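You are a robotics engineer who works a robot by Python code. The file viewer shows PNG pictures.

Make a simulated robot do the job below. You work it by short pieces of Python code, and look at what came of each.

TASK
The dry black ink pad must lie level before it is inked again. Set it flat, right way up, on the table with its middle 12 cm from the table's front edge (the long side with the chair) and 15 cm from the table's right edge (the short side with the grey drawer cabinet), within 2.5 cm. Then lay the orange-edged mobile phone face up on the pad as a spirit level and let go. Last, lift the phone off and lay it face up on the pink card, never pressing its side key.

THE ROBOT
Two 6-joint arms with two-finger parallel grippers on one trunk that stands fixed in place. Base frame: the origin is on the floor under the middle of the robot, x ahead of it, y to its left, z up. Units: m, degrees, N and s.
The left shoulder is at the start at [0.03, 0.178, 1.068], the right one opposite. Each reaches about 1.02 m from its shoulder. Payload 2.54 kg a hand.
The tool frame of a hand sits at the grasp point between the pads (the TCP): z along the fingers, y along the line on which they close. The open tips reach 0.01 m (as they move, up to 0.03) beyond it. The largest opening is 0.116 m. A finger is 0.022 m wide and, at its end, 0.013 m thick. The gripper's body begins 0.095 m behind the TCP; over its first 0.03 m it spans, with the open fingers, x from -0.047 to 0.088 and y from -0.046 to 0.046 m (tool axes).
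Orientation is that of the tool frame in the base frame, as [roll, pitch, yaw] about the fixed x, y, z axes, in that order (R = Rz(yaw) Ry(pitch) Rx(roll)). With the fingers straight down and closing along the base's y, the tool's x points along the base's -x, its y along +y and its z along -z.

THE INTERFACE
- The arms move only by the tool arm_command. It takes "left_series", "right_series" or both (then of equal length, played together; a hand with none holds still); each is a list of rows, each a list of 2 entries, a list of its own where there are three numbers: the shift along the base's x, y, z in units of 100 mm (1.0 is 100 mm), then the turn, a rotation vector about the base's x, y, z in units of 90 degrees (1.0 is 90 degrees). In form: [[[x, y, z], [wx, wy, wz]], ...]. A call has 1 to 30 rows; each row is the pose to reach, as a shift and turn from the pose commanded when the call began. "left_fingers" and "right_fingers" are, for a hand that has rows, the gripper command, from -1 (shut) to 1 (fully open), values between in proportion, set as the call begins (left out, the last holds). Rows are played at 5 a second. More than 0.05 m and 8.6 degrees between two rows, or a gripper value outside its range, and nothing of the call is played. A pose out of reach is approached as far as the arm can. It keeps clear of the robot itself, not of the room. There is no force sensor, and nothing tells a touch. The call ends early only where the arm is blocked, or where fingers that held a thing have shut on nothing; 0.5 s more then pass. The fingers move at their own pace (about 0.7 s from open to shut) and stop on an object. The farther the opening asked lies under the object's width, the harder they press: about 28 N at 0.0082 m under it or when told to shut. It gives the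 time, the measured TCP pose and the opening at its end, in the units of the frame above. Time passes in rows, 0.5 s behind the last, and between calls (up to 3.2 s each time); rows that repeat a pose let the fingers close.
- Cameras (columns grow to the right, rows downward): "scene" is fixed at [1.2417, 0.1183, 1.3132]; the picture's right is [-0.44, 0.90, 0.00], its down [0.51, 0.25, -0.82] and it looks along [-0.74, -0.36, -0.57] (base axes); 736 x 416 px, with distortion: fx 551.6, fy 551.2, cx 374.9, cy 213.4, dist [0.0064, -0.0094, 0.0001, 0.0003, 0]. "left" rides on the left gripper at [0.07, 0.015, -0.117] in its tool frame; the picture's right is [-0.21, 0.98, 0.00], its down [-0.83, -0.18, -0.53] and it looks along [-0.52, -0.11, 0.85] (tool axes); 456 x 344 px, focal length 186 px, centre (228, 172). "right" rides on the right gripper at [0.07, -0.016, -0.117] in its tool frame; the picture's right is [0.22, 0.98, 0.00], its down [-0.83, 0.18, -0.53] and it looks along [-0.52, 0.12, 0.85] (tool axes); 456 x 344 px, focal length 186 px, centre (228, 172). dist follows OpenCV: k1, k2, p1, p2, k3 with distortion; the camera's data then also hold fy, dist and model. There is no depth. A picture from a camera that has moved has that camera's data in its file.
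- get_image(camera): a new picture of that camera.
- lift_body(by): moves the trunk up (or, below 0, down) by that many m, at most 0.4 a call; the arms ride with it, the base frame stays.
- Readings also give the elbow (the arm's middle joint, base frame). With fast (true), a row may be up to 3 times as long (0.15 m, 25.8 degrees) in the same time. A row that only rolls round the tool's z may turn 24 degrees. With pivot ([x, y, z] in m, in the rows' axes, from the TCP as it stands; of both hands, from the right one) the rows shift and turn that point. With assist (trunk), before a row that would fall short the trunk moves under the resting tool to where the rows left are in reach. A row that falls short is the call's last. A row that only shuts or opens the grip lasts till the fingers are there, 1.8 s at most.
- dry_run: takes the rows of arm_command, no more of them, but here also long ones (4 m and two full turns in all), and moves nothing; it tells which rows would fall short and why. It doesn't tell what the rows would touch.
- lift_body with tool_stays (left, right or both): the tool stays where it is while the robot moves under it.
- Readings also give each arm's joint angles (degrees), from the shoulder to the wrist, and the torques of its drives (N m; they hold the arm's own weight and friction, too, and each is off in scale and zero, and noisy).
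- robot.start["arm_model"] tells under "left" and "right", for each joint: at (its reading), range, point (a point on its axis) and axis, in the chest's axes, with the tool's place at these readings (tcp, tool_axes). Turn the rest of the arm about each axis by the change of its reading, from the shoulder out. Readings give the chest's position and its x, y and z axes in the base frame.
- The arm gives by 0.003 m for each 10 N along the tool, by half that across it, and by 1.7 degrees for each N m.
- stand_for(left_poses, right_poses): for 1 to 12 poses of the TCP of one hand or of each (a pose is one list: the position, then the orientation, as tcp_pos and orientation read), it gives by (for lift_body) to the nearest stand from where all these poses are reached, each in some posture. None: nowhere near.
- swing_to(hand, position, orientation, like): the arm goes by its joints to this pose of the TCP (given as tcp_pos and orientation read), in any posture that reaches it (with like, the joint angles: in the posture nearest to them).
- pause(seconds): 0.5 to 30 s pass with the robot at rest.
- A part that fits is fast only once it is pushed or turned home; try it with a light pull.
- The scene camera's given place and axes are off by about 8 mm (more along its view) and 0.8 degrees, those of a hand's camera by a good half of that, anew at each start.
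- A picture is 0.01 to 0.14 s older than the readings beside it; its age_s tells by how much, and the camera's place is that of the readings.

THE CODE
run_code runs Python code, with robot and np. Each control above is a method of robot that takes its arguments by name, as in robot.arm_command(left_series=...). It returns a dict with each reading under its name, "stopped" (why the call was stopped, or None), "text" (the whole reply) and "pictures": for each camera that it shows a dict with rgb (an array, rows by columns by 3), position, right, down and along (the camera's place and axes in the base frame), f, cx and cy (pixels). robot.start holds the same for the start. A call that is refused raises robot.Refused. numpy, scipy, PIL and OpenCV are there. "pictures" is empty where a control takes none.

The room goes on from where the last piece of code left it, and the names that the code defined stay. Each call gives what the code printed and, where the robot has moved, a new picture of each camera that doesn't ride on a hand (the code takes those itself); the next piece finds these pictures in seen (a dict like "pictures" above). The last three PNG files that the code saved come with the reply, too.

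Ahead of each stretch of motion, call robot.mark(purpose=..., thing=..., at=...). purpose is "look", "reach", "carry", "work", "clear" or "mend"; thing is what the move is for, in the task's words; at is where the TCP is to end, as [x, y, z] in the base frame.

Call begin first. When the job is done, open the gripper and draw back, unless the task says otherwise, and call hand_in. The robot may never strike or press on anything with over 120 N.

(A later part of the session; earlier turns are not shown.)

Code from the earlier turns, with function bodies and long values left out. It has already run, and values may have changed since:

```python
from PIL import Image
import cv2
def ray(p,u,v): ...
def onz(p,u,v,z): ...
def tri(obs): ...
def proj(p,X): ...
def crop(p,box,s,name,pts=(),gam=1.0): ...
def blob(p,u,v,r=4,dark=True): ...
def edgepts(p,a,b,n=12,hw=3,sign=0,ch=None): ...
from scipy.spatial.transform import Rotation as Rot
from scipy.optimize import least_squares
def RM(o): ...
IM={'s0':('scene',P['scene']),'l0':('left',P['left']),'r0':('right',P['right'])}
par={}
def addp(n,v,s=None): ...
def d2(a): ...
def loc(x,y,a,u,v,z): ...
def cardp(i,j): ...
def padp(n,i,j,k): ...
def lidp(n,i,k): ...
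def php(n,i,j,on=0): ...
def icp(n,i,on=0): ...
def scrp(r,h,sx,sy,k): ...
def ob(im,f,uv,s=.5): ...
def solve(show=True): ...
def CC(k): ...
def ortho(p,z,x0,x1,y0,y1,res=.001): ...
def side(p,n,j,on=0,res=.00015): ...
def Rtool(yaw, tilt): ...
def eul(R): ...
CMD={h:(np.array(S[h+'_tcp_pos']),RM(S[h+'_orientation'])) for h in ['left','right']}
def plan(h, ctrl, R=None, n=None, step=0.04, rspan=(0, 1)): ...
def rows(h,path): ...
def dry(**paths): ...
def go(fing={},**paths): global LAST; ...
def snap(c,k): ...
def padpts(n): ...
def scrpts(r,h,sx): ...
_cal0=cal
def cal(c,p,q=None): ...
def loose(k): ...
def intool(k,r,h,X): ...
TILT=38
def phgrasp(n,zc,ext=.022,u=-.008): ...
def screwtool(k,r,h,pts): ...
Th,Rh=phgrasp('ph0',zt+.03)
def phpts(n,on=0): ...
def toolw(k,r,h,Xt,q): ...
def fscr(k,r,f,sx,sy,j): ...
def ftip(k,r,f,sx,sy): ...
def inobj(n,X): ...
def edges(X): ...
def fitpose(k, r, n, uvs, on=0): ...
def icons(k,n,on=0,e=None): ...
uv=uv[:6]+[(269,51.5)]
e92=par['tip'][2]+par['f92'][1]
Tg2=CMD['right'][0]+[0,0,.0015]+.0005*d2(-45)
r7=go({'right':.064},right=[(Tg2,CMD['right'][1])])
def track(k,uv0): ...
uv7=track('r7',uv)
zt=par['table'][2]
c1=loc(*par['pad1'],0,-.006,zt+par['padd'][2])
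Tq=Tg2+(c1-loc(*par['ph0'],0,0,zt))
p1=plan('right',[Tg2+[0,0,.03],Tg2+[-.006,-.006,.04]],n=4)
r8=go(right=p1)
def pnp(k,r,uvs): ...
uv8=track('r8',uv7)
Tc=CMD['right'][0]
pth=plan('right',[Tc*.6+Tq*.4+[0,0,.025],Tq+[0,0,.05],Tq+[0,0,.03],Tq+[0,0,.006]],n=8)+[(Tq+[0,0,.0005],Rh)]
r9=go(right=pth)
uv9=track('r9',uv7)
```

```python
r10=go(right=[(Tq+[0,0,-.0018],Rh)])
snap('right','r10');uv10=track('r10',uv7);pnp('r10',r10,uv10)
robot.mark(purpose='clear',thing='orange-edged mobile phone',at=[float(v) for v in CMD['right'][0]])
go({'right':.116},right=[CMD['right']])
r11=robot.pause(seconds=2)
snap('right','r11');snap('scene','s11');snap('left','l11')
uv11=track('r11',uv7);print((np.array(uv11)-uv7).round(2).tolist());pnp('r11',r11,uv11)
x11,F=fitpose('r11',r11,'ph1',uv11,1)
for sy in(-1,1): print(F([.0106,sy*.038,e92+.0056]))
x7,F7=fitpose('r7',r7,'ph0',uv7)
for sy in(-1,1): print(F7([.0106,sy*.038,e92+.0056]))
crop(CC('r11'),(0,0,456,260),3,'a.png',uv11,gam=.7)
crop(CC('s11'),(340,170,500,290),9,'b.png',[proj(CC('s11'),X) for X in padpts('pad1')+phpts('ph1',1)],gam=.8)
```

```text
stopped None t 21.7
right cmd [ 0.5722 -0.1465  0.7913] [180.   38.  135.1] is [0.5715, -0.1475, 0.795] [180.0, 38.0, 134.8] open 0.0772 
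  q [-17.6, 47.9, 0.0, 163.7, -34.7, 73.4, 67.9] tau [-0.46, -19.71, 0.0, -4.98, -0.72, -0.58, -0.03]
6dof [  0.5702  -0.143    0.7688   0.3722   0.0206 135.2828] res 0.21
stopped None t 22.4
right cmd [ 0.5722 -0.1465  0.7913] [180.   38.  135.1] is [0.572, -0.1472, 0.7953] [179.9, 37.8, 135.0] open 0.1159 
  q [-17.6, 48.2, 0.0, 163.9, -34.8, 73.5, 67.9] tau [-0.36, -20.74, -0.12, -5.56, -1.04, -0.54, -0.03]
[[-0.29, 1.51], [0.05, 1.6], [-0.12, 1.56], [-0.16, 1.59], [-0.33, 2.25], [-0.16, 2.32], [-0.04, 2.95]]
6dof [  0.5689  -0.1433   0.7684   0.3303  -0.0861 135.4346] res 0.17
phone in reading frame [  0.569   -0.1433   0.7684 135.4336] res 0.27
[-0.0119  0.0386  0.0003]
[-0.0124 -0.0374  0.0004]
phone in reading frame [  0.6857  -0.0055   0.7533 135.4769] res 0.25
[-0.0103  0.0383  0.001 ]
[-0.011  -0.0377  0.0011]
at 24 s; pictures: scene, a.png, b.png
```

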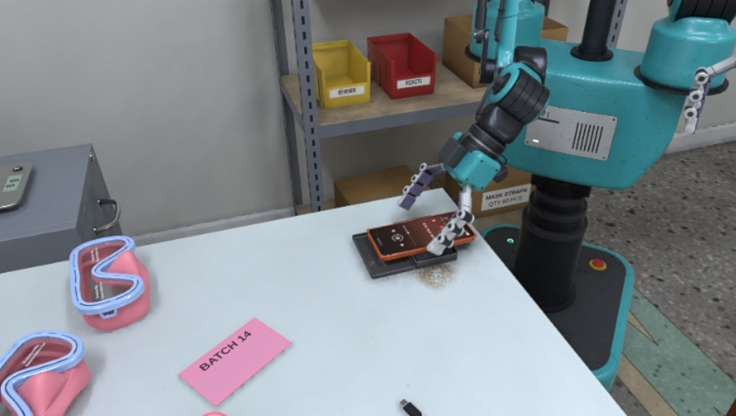

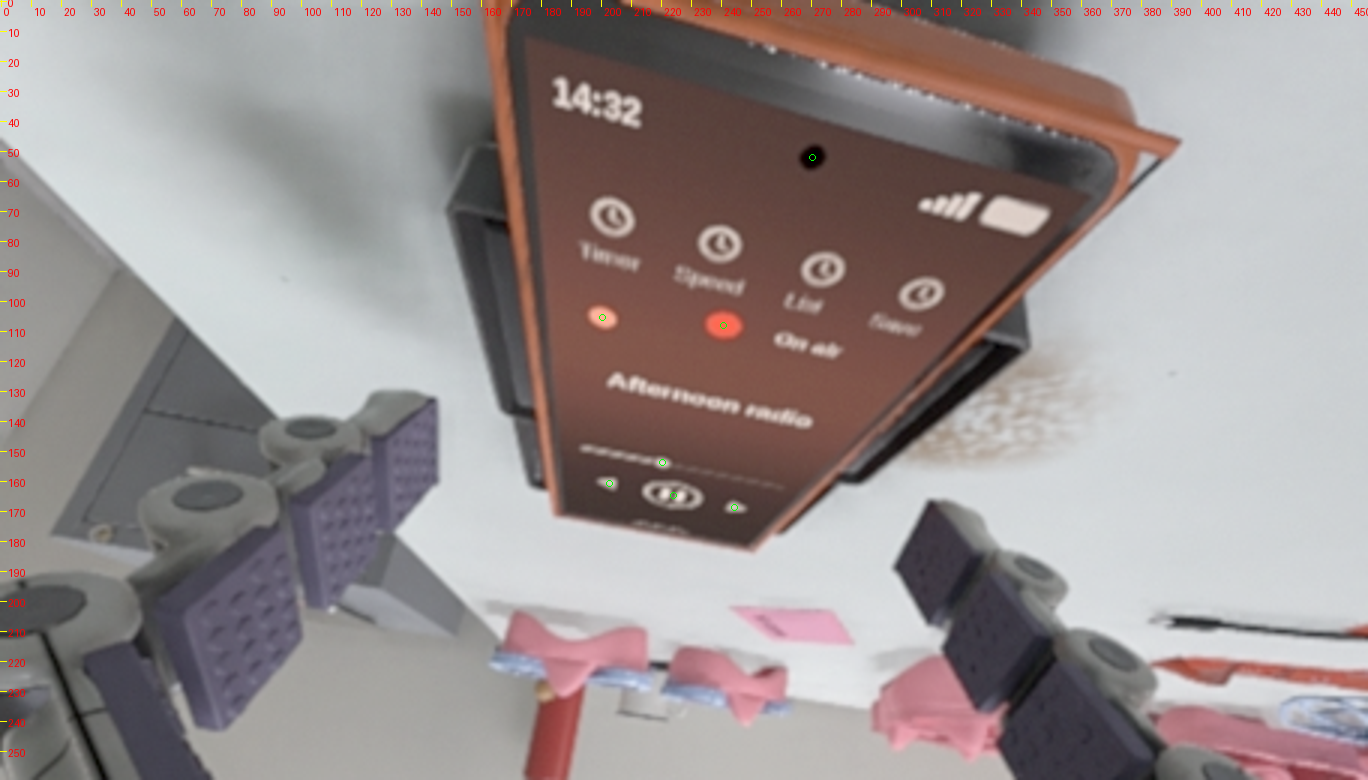

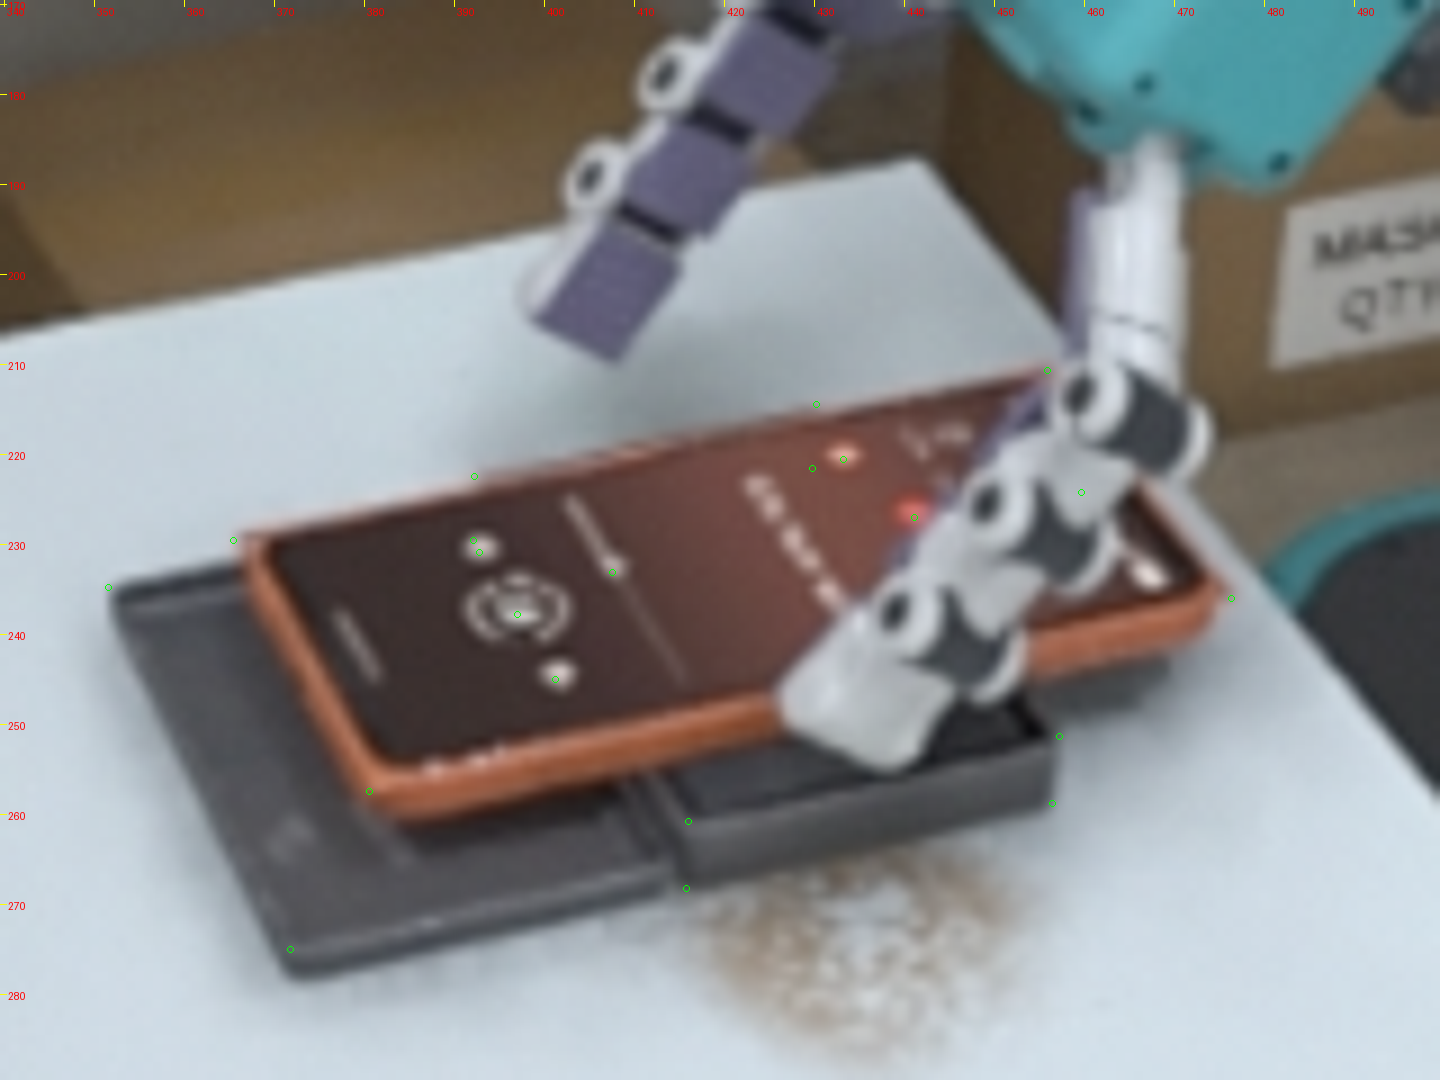

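```python
Tg3=CMD['right'][0]+[0,0,.001]+.0005*d2(135)
hc=par['card'][2];Rc=Rtool(hc,TILT)
Tcard=loc(*par['card'][:3],.002,0,Tg2[2]+.0005)
def carry():
    T=CMD['right'][0]
    return plan('right',[T+[0,0,.07],T+[.01,0,.06],Tcard+[-.10,.02,.06],Tcard+[0,0,.07],Tcard+[0,0,.007]],Rc,n=13,rspan=(.08,.85))+[(Tcard,Rc)]
pth=carry();print([(p[0]-CMD['right'][0]).round(3).tolist() for p in pth]);dry(right=pth+[(Tcard-[0,0,.004],Rc)])
robot.mark(purpose='reach',thing='orange-edged mobile phone',at=[float(v) for v in Tg3])
r12=go({'right':.064},right=[(Tg3,Rh)]*2)
snap('right','r12');snap('scene','s12')
uv12=track('r12',uv11);pnp('r12',r12,uv12);x12,F=fitpose('r12',r12,'ph1',uv12,1)
for sy in(-1,1): print(F([.0106,sy*.038,e92+.0056]))
crop(CC('r12'),(100,20,400,220),5,'a.png',uv12,gam=.7)
crop(CC('s12'),(340,170,500,290),9,'b.png',gam=.8)
```

```text
[[0.001, -0.0, 0.016], [0.009, -0.003, 0.038], [0.033, -0.013, 0.05], [0.065, -0.026, 0.054], [0.1, -0.041, 0.054], [0.137, -0.055, 0.053], [0.174, -0.07, 0.051], [0.211, -0.084, 0.048], [0.246, -0.097, 0.043], [0.278, -0.108, 0.037], [0.305, -0.116, 0.026], [0.321, -0.12, 0.01], [0.325, -0.121, -0.006], [0.325, -0.121, -0.013]]
every row is in reach
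stopped None t 25.3
right cmd [ 0.5719 -0.1461  0.7923] [180.   38.  135.1] is [0.5703, -0.1479, 0.797] [180.0, 38.1, 135.1] open 0.0772 
  q [-17.6, 47.9, 0.0, 163.7, -34.8, 73.5, 67.9] tau [-0.39, -19.92, -0.09, -5.44, -0.75, -0.29, -0.06]
6dof [  0.5696  -0.1438   0.7693   0.3118   0.0518 135.216 ] res 0.19
phone in reading frame [  0.5696  -0.1437   0.7694 135.236 ] res 0.21
[-0.0108  0.0405  0.001 ]
[-0.011  -0.0355  0.001 ]
at 25 s; pictures: scene, a.png, b.png
```

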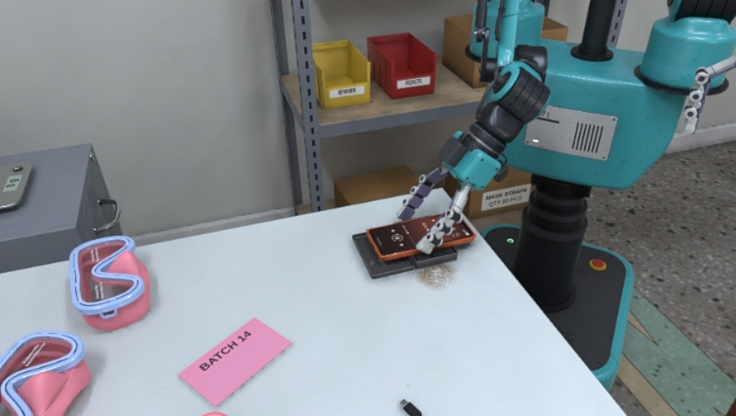

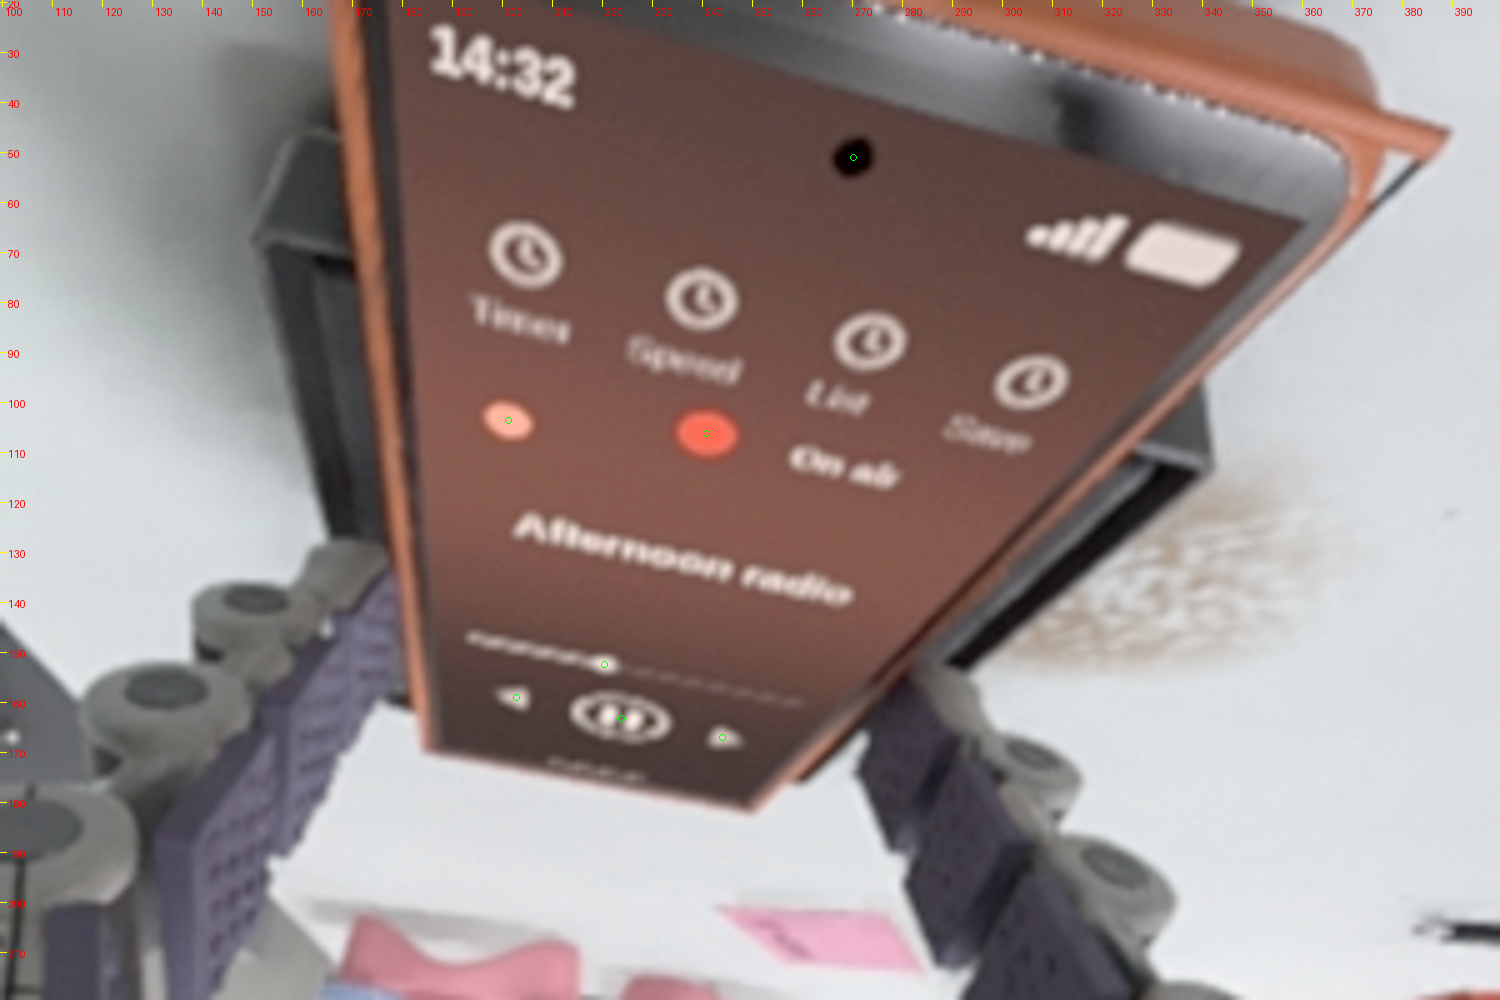

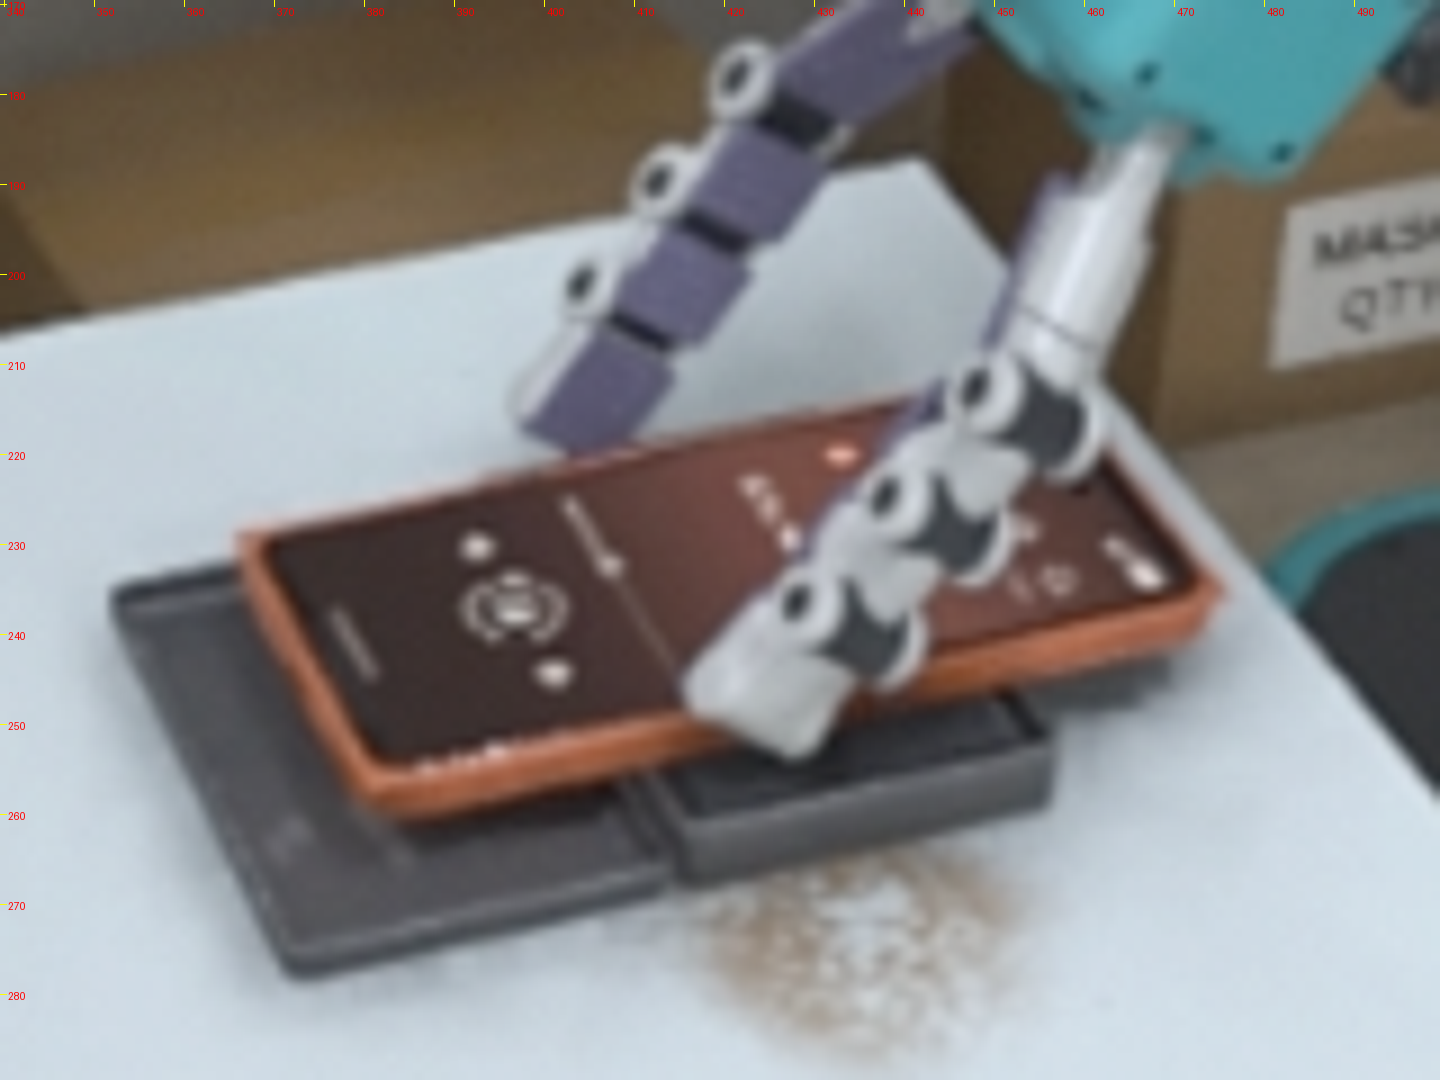

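```python
Tcard=loc(*par['card'][:3],.002,0,Tg2[2]+.0015)
robot.mark(purpose='carry',thing='orange-edged mobile phone',at=[float(v) for v in Tcard])
r13=go(right=carry())
snap('right','r13');snap('scene','s13')
addp('ph2',[par['card'][0],par['card'][1],hc+180])
uv13=track('r13',uv12);print((np.array(uv13)-uv12).round(2).tolist());pnp('r13',r13,uv13)
crop(CC('r13'),(0,0,456,260),3,'a.png',gam=.7)
crop(CC('s13'),(150,270,330,416),8,'b.png',[proj(CC('s13'),X) for X in phpts('ph2')],gam=.8)
```

```text
stopped None t 28.6
right cmd [ 0.8968 -0.2675  0.7794] [-180.    38.   167.9] is [0.8974, -0.2686, 0.783] [-180.0, 37.9, 167.9] open 0.0772 
  q [4.7, 75.9, 0.0, 122.4, -5.9, 52.3, 9.5] tau [-0.82, -30.49, 0.04, -12.08, -0.07, -0.68, -0.13]
[[0.0, -0.03], [0.02, -0.05], [0.01, -0.04], [0.02, -0.04], [0.05, -0.06], [-0.01, -0.12], [0.06, -0.12]]
6dof [  0.8929  -0.2674   0.7541   0.402    0.0287 168.0993] res 0.22
at 29 s; pictures: scene, a.png, b.png
```

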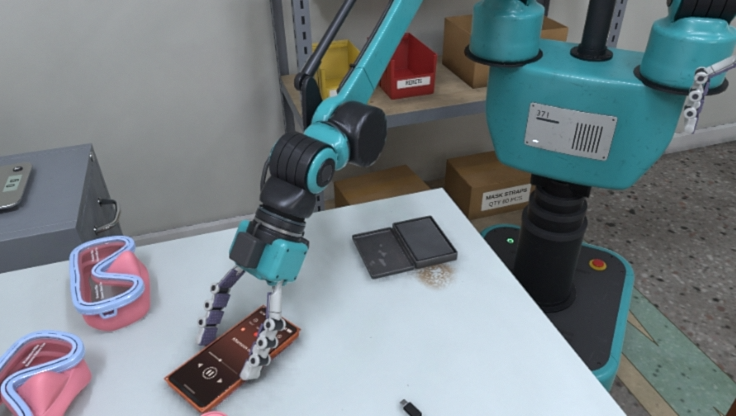

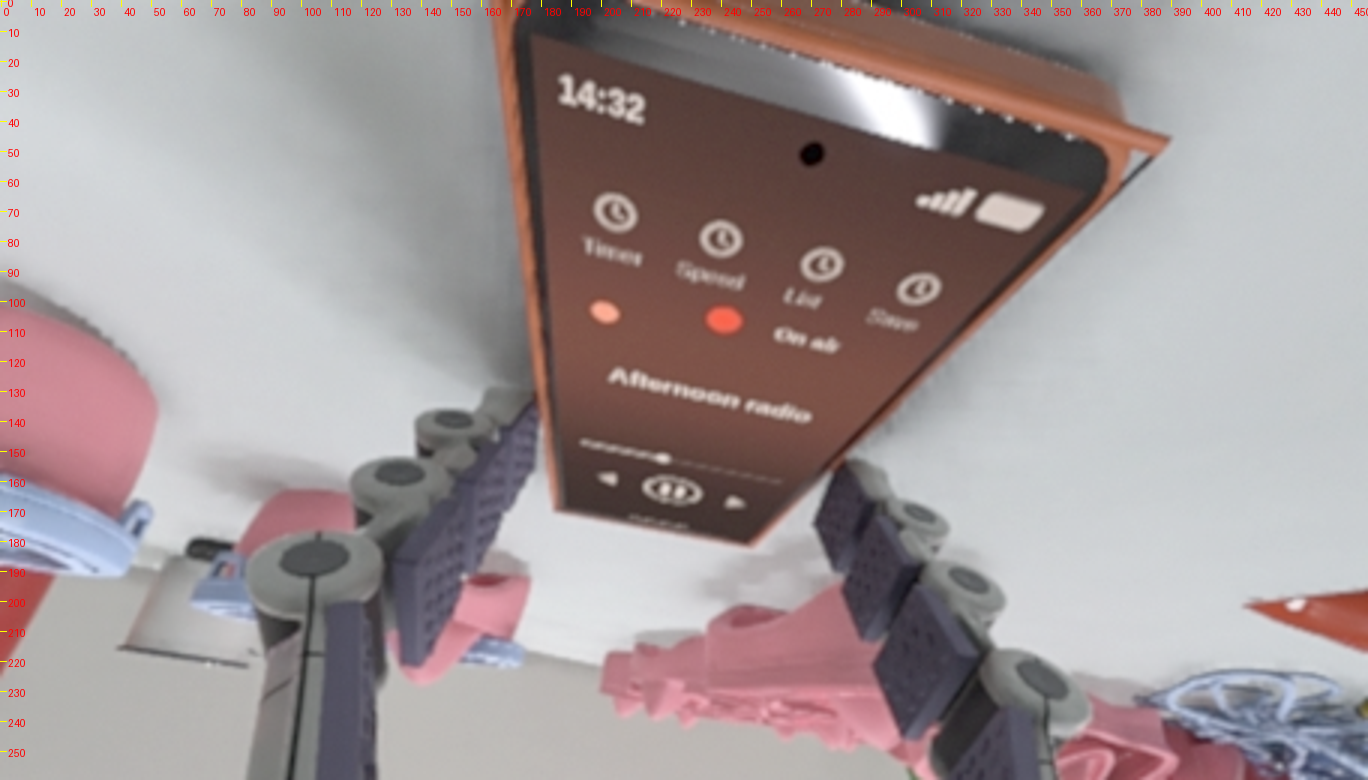

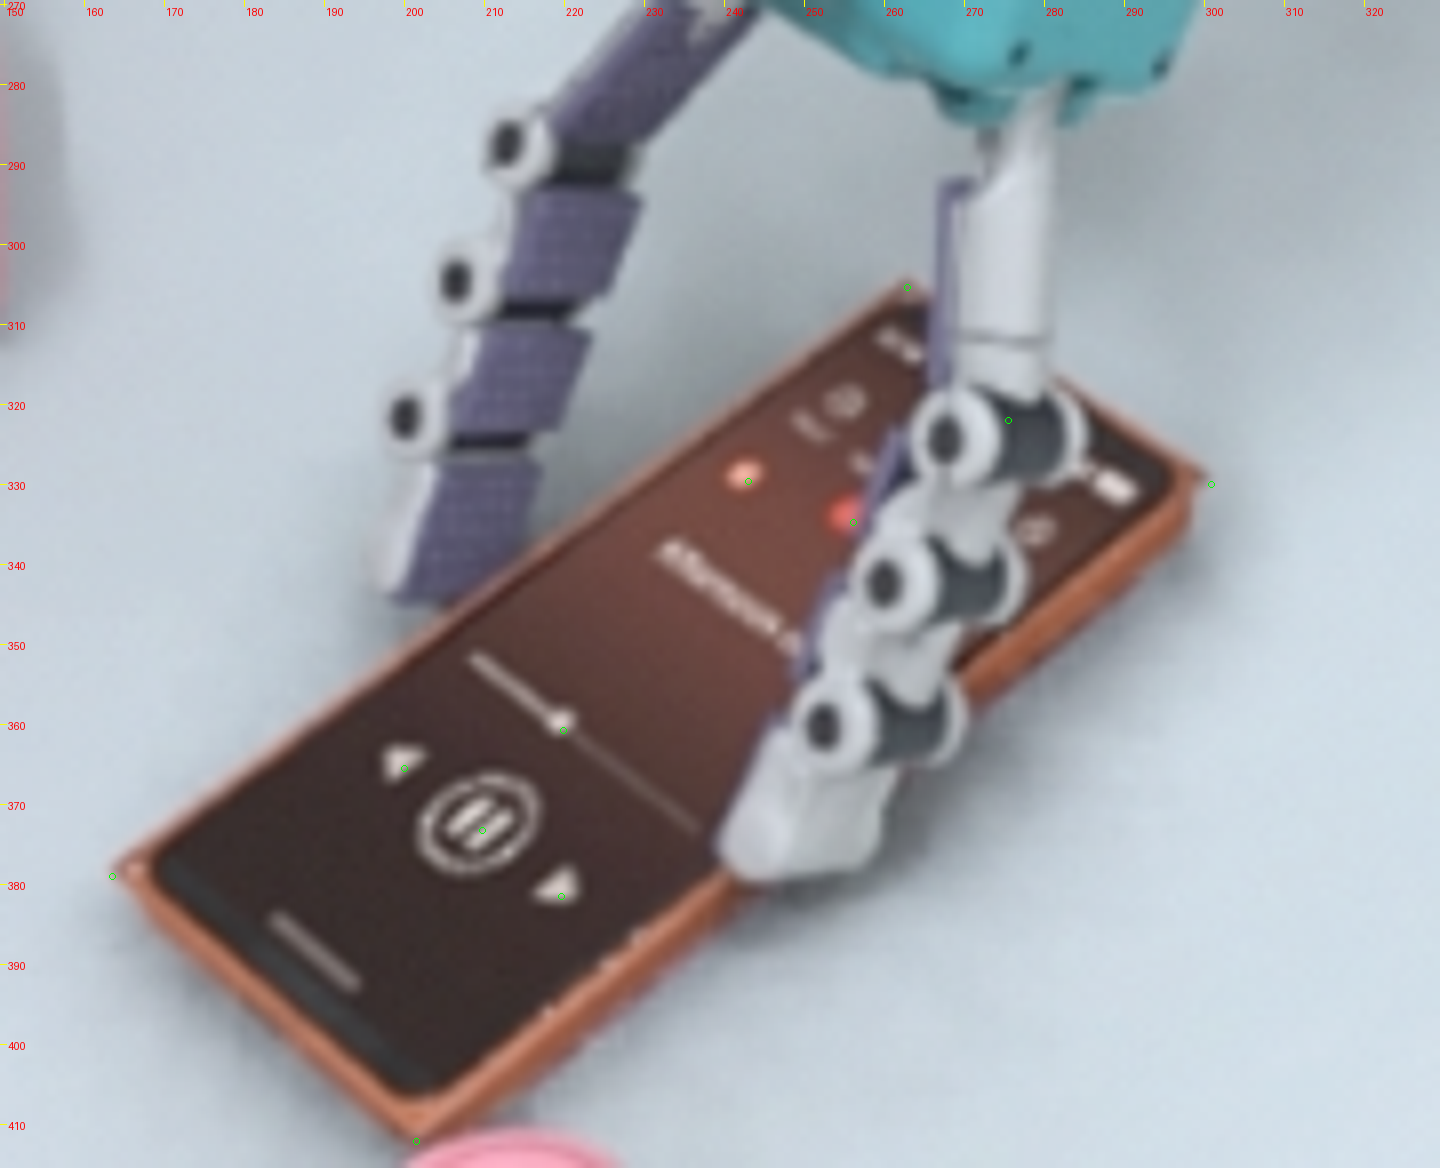

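```python
go(right=[(Tcard-[0,0,.0015],Rc)])
Te=Tcard+[-.12,-.02,.16]
robot.mark(purpose='clear',thing='orange-edged mobile phone',at=[float(v) for v in Te])
go({'right':.116},right=[CMD['right']])
r14=go(right=plan('right',[Tcard+[-.01,0,.08],Te],n=7))
snap('right','r14');snap('scene','s14');snap('left','l14')
crop(CC('s14'),(150,170,500,416),4,'a.png',[proj(CC('s14'),X) for X in phpts('ph2')+padpts('pad1')],gam=.8)
crop(CC('l14'),(0,100,240,320),5,'b.png',[proj(CC('l14'),X) for X in padpts('pad1')],gam=.8)
d=np.abs(IM['s14'][1]['rgb'].astype(int)-IM['s0'][1]['rgb']).clip(0,85)*3
Image.fromarray(np.hstack([d.astype(np.uint8),np.pad(IM['r14'][1]['rgb'],((0,72),(0,0),(0,0)))])).save('c.png')
g=lambda k:IM[k][1]['rgb'][210:282,345:445].mean(2).astype(np.float32)
print('pad shift px',cv2.phaseCorrelate(g('s5'),g('s14')))
print('tray',edges(loc(*par['pad1'],0,0,0)),'whole',edges(loc(*par['pad1'],0,-par['padd'][3]/2,0)))
```

```text
stopped None t 29.0
right cmd [ 0.8968 -0.2675  0.7779] [-180.    38.   167.9] is [0.8974, -0.2685, 0.783] [-180.0, 37.9, 167.8] open 0.0772 
  q [4.7, 75.9, 0.0, 122.3, -5.9, 52.3, 9.5] tau [-1.05, -29.7, -0.11, -11.0, 0.03, -0.12, -0.11]
stopped None t 30.3
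right cmd [ 0.8968 -0.2675  0.7779] [-180.    38.   167.9] is [0.8971, -0.2693, 0.7799] [-179.9, 37.9, 167.8] open 0.116 
  q [4.6, 76.1, 0.0, 122.5, -5.9, 52.3, 9.6] tau [-0.85, -31.88, -0.11, -11.97, -0.3, -1.2, -0.01]
stopped None t 32.2
right cmd [ 0.7768 -0.2875  0.9394] [-180.    38.   167.9] is [0.776, -0.2879, 0.9432] [180.0, 37.9, 167.8] open 0.116 
  q [7.4, 41.9, 0.0, 125.9, -3.7, 52.0, 6.1] tau [0.13, -25.15, -0.2, -12.07, -0.18, -1.14, -0.09]
pad shift px ((-0.07742288128633135, -0.03309863616853903), 0.9818272746933832)
tray front 0.0999 right 0.1498 whole front 0.1360 right 0.1499
at 32 s; pictures: scene, a.png, b.png, c.png
```

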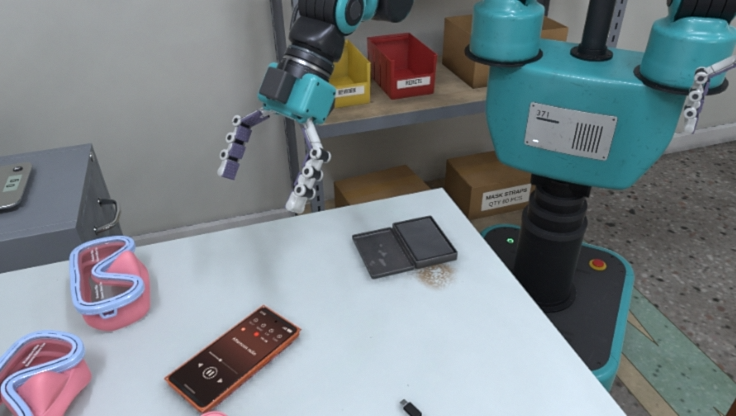

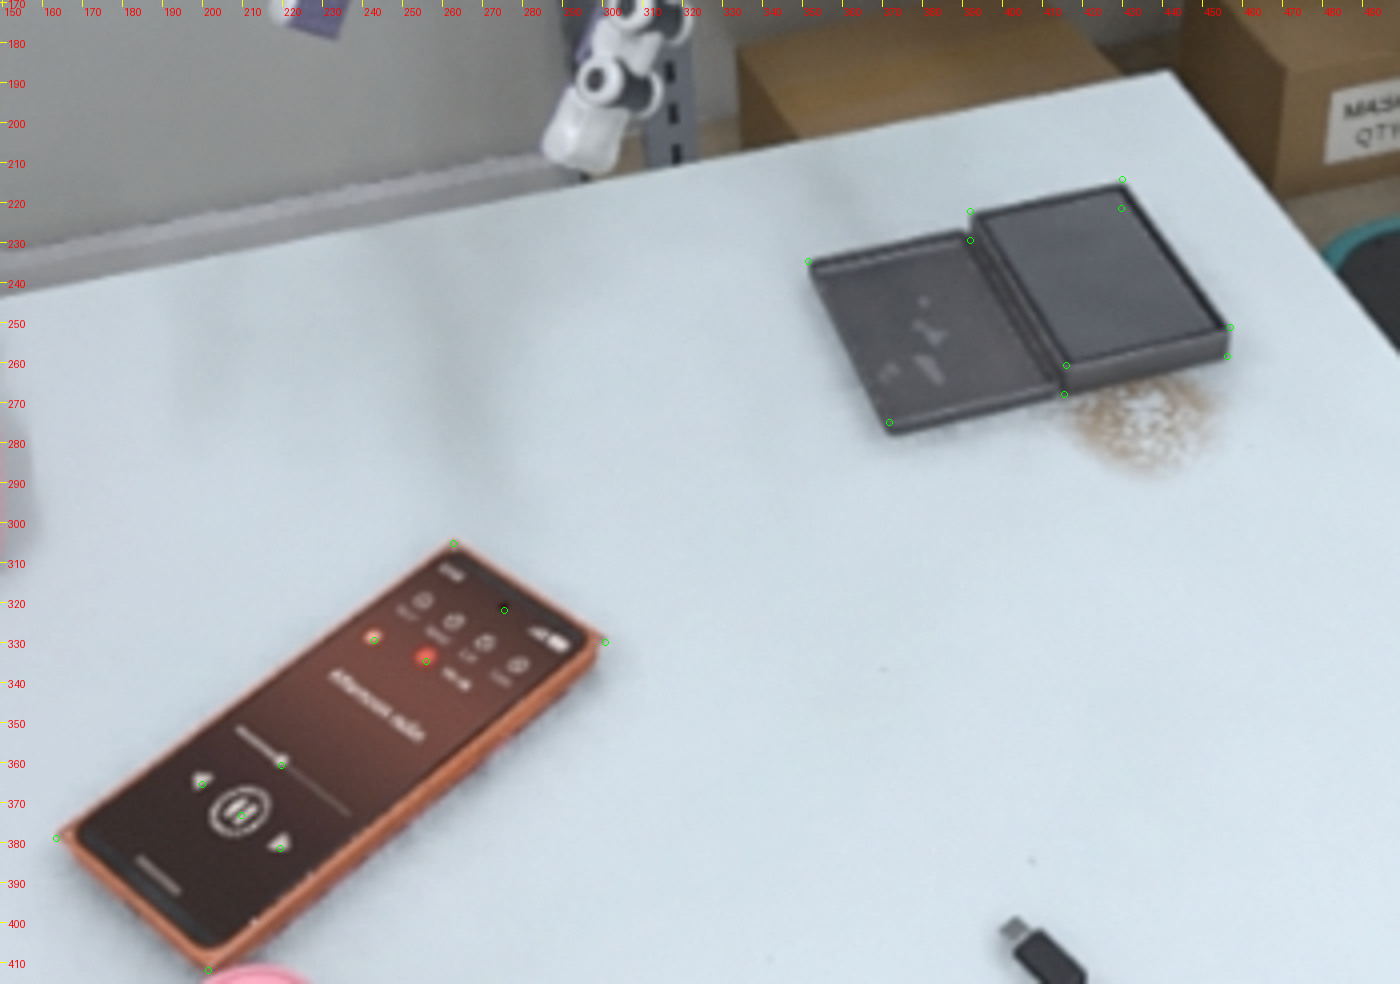

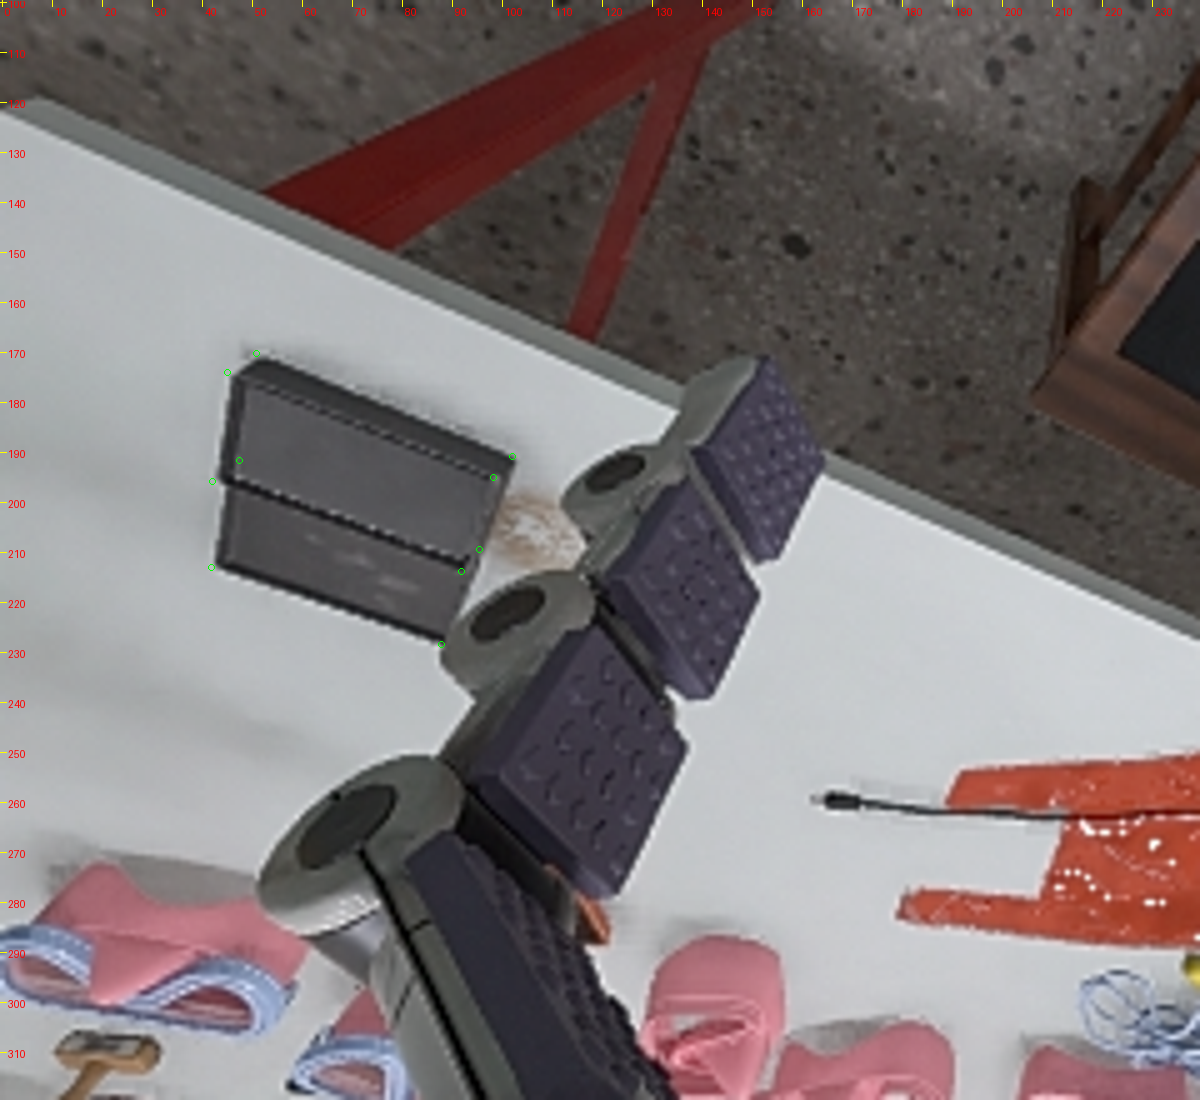

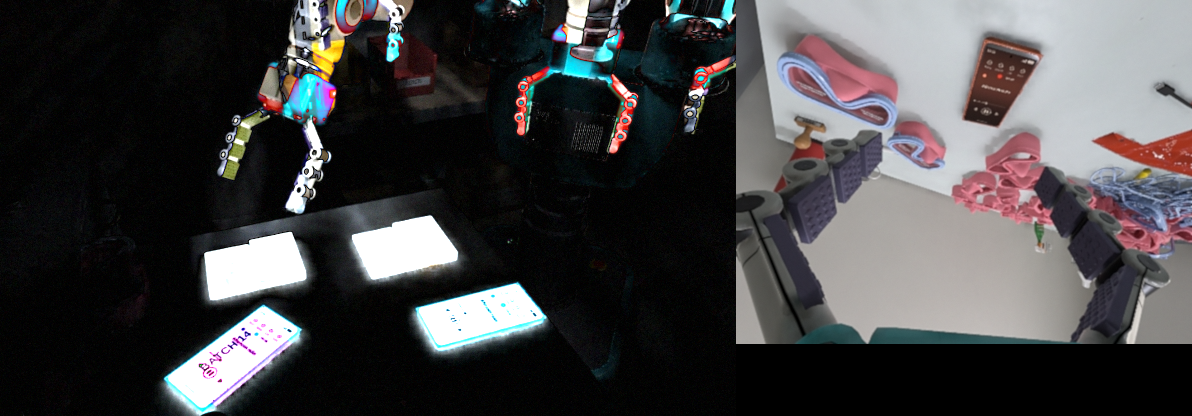

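Request:
hand_in()

```text
Handed in.
```

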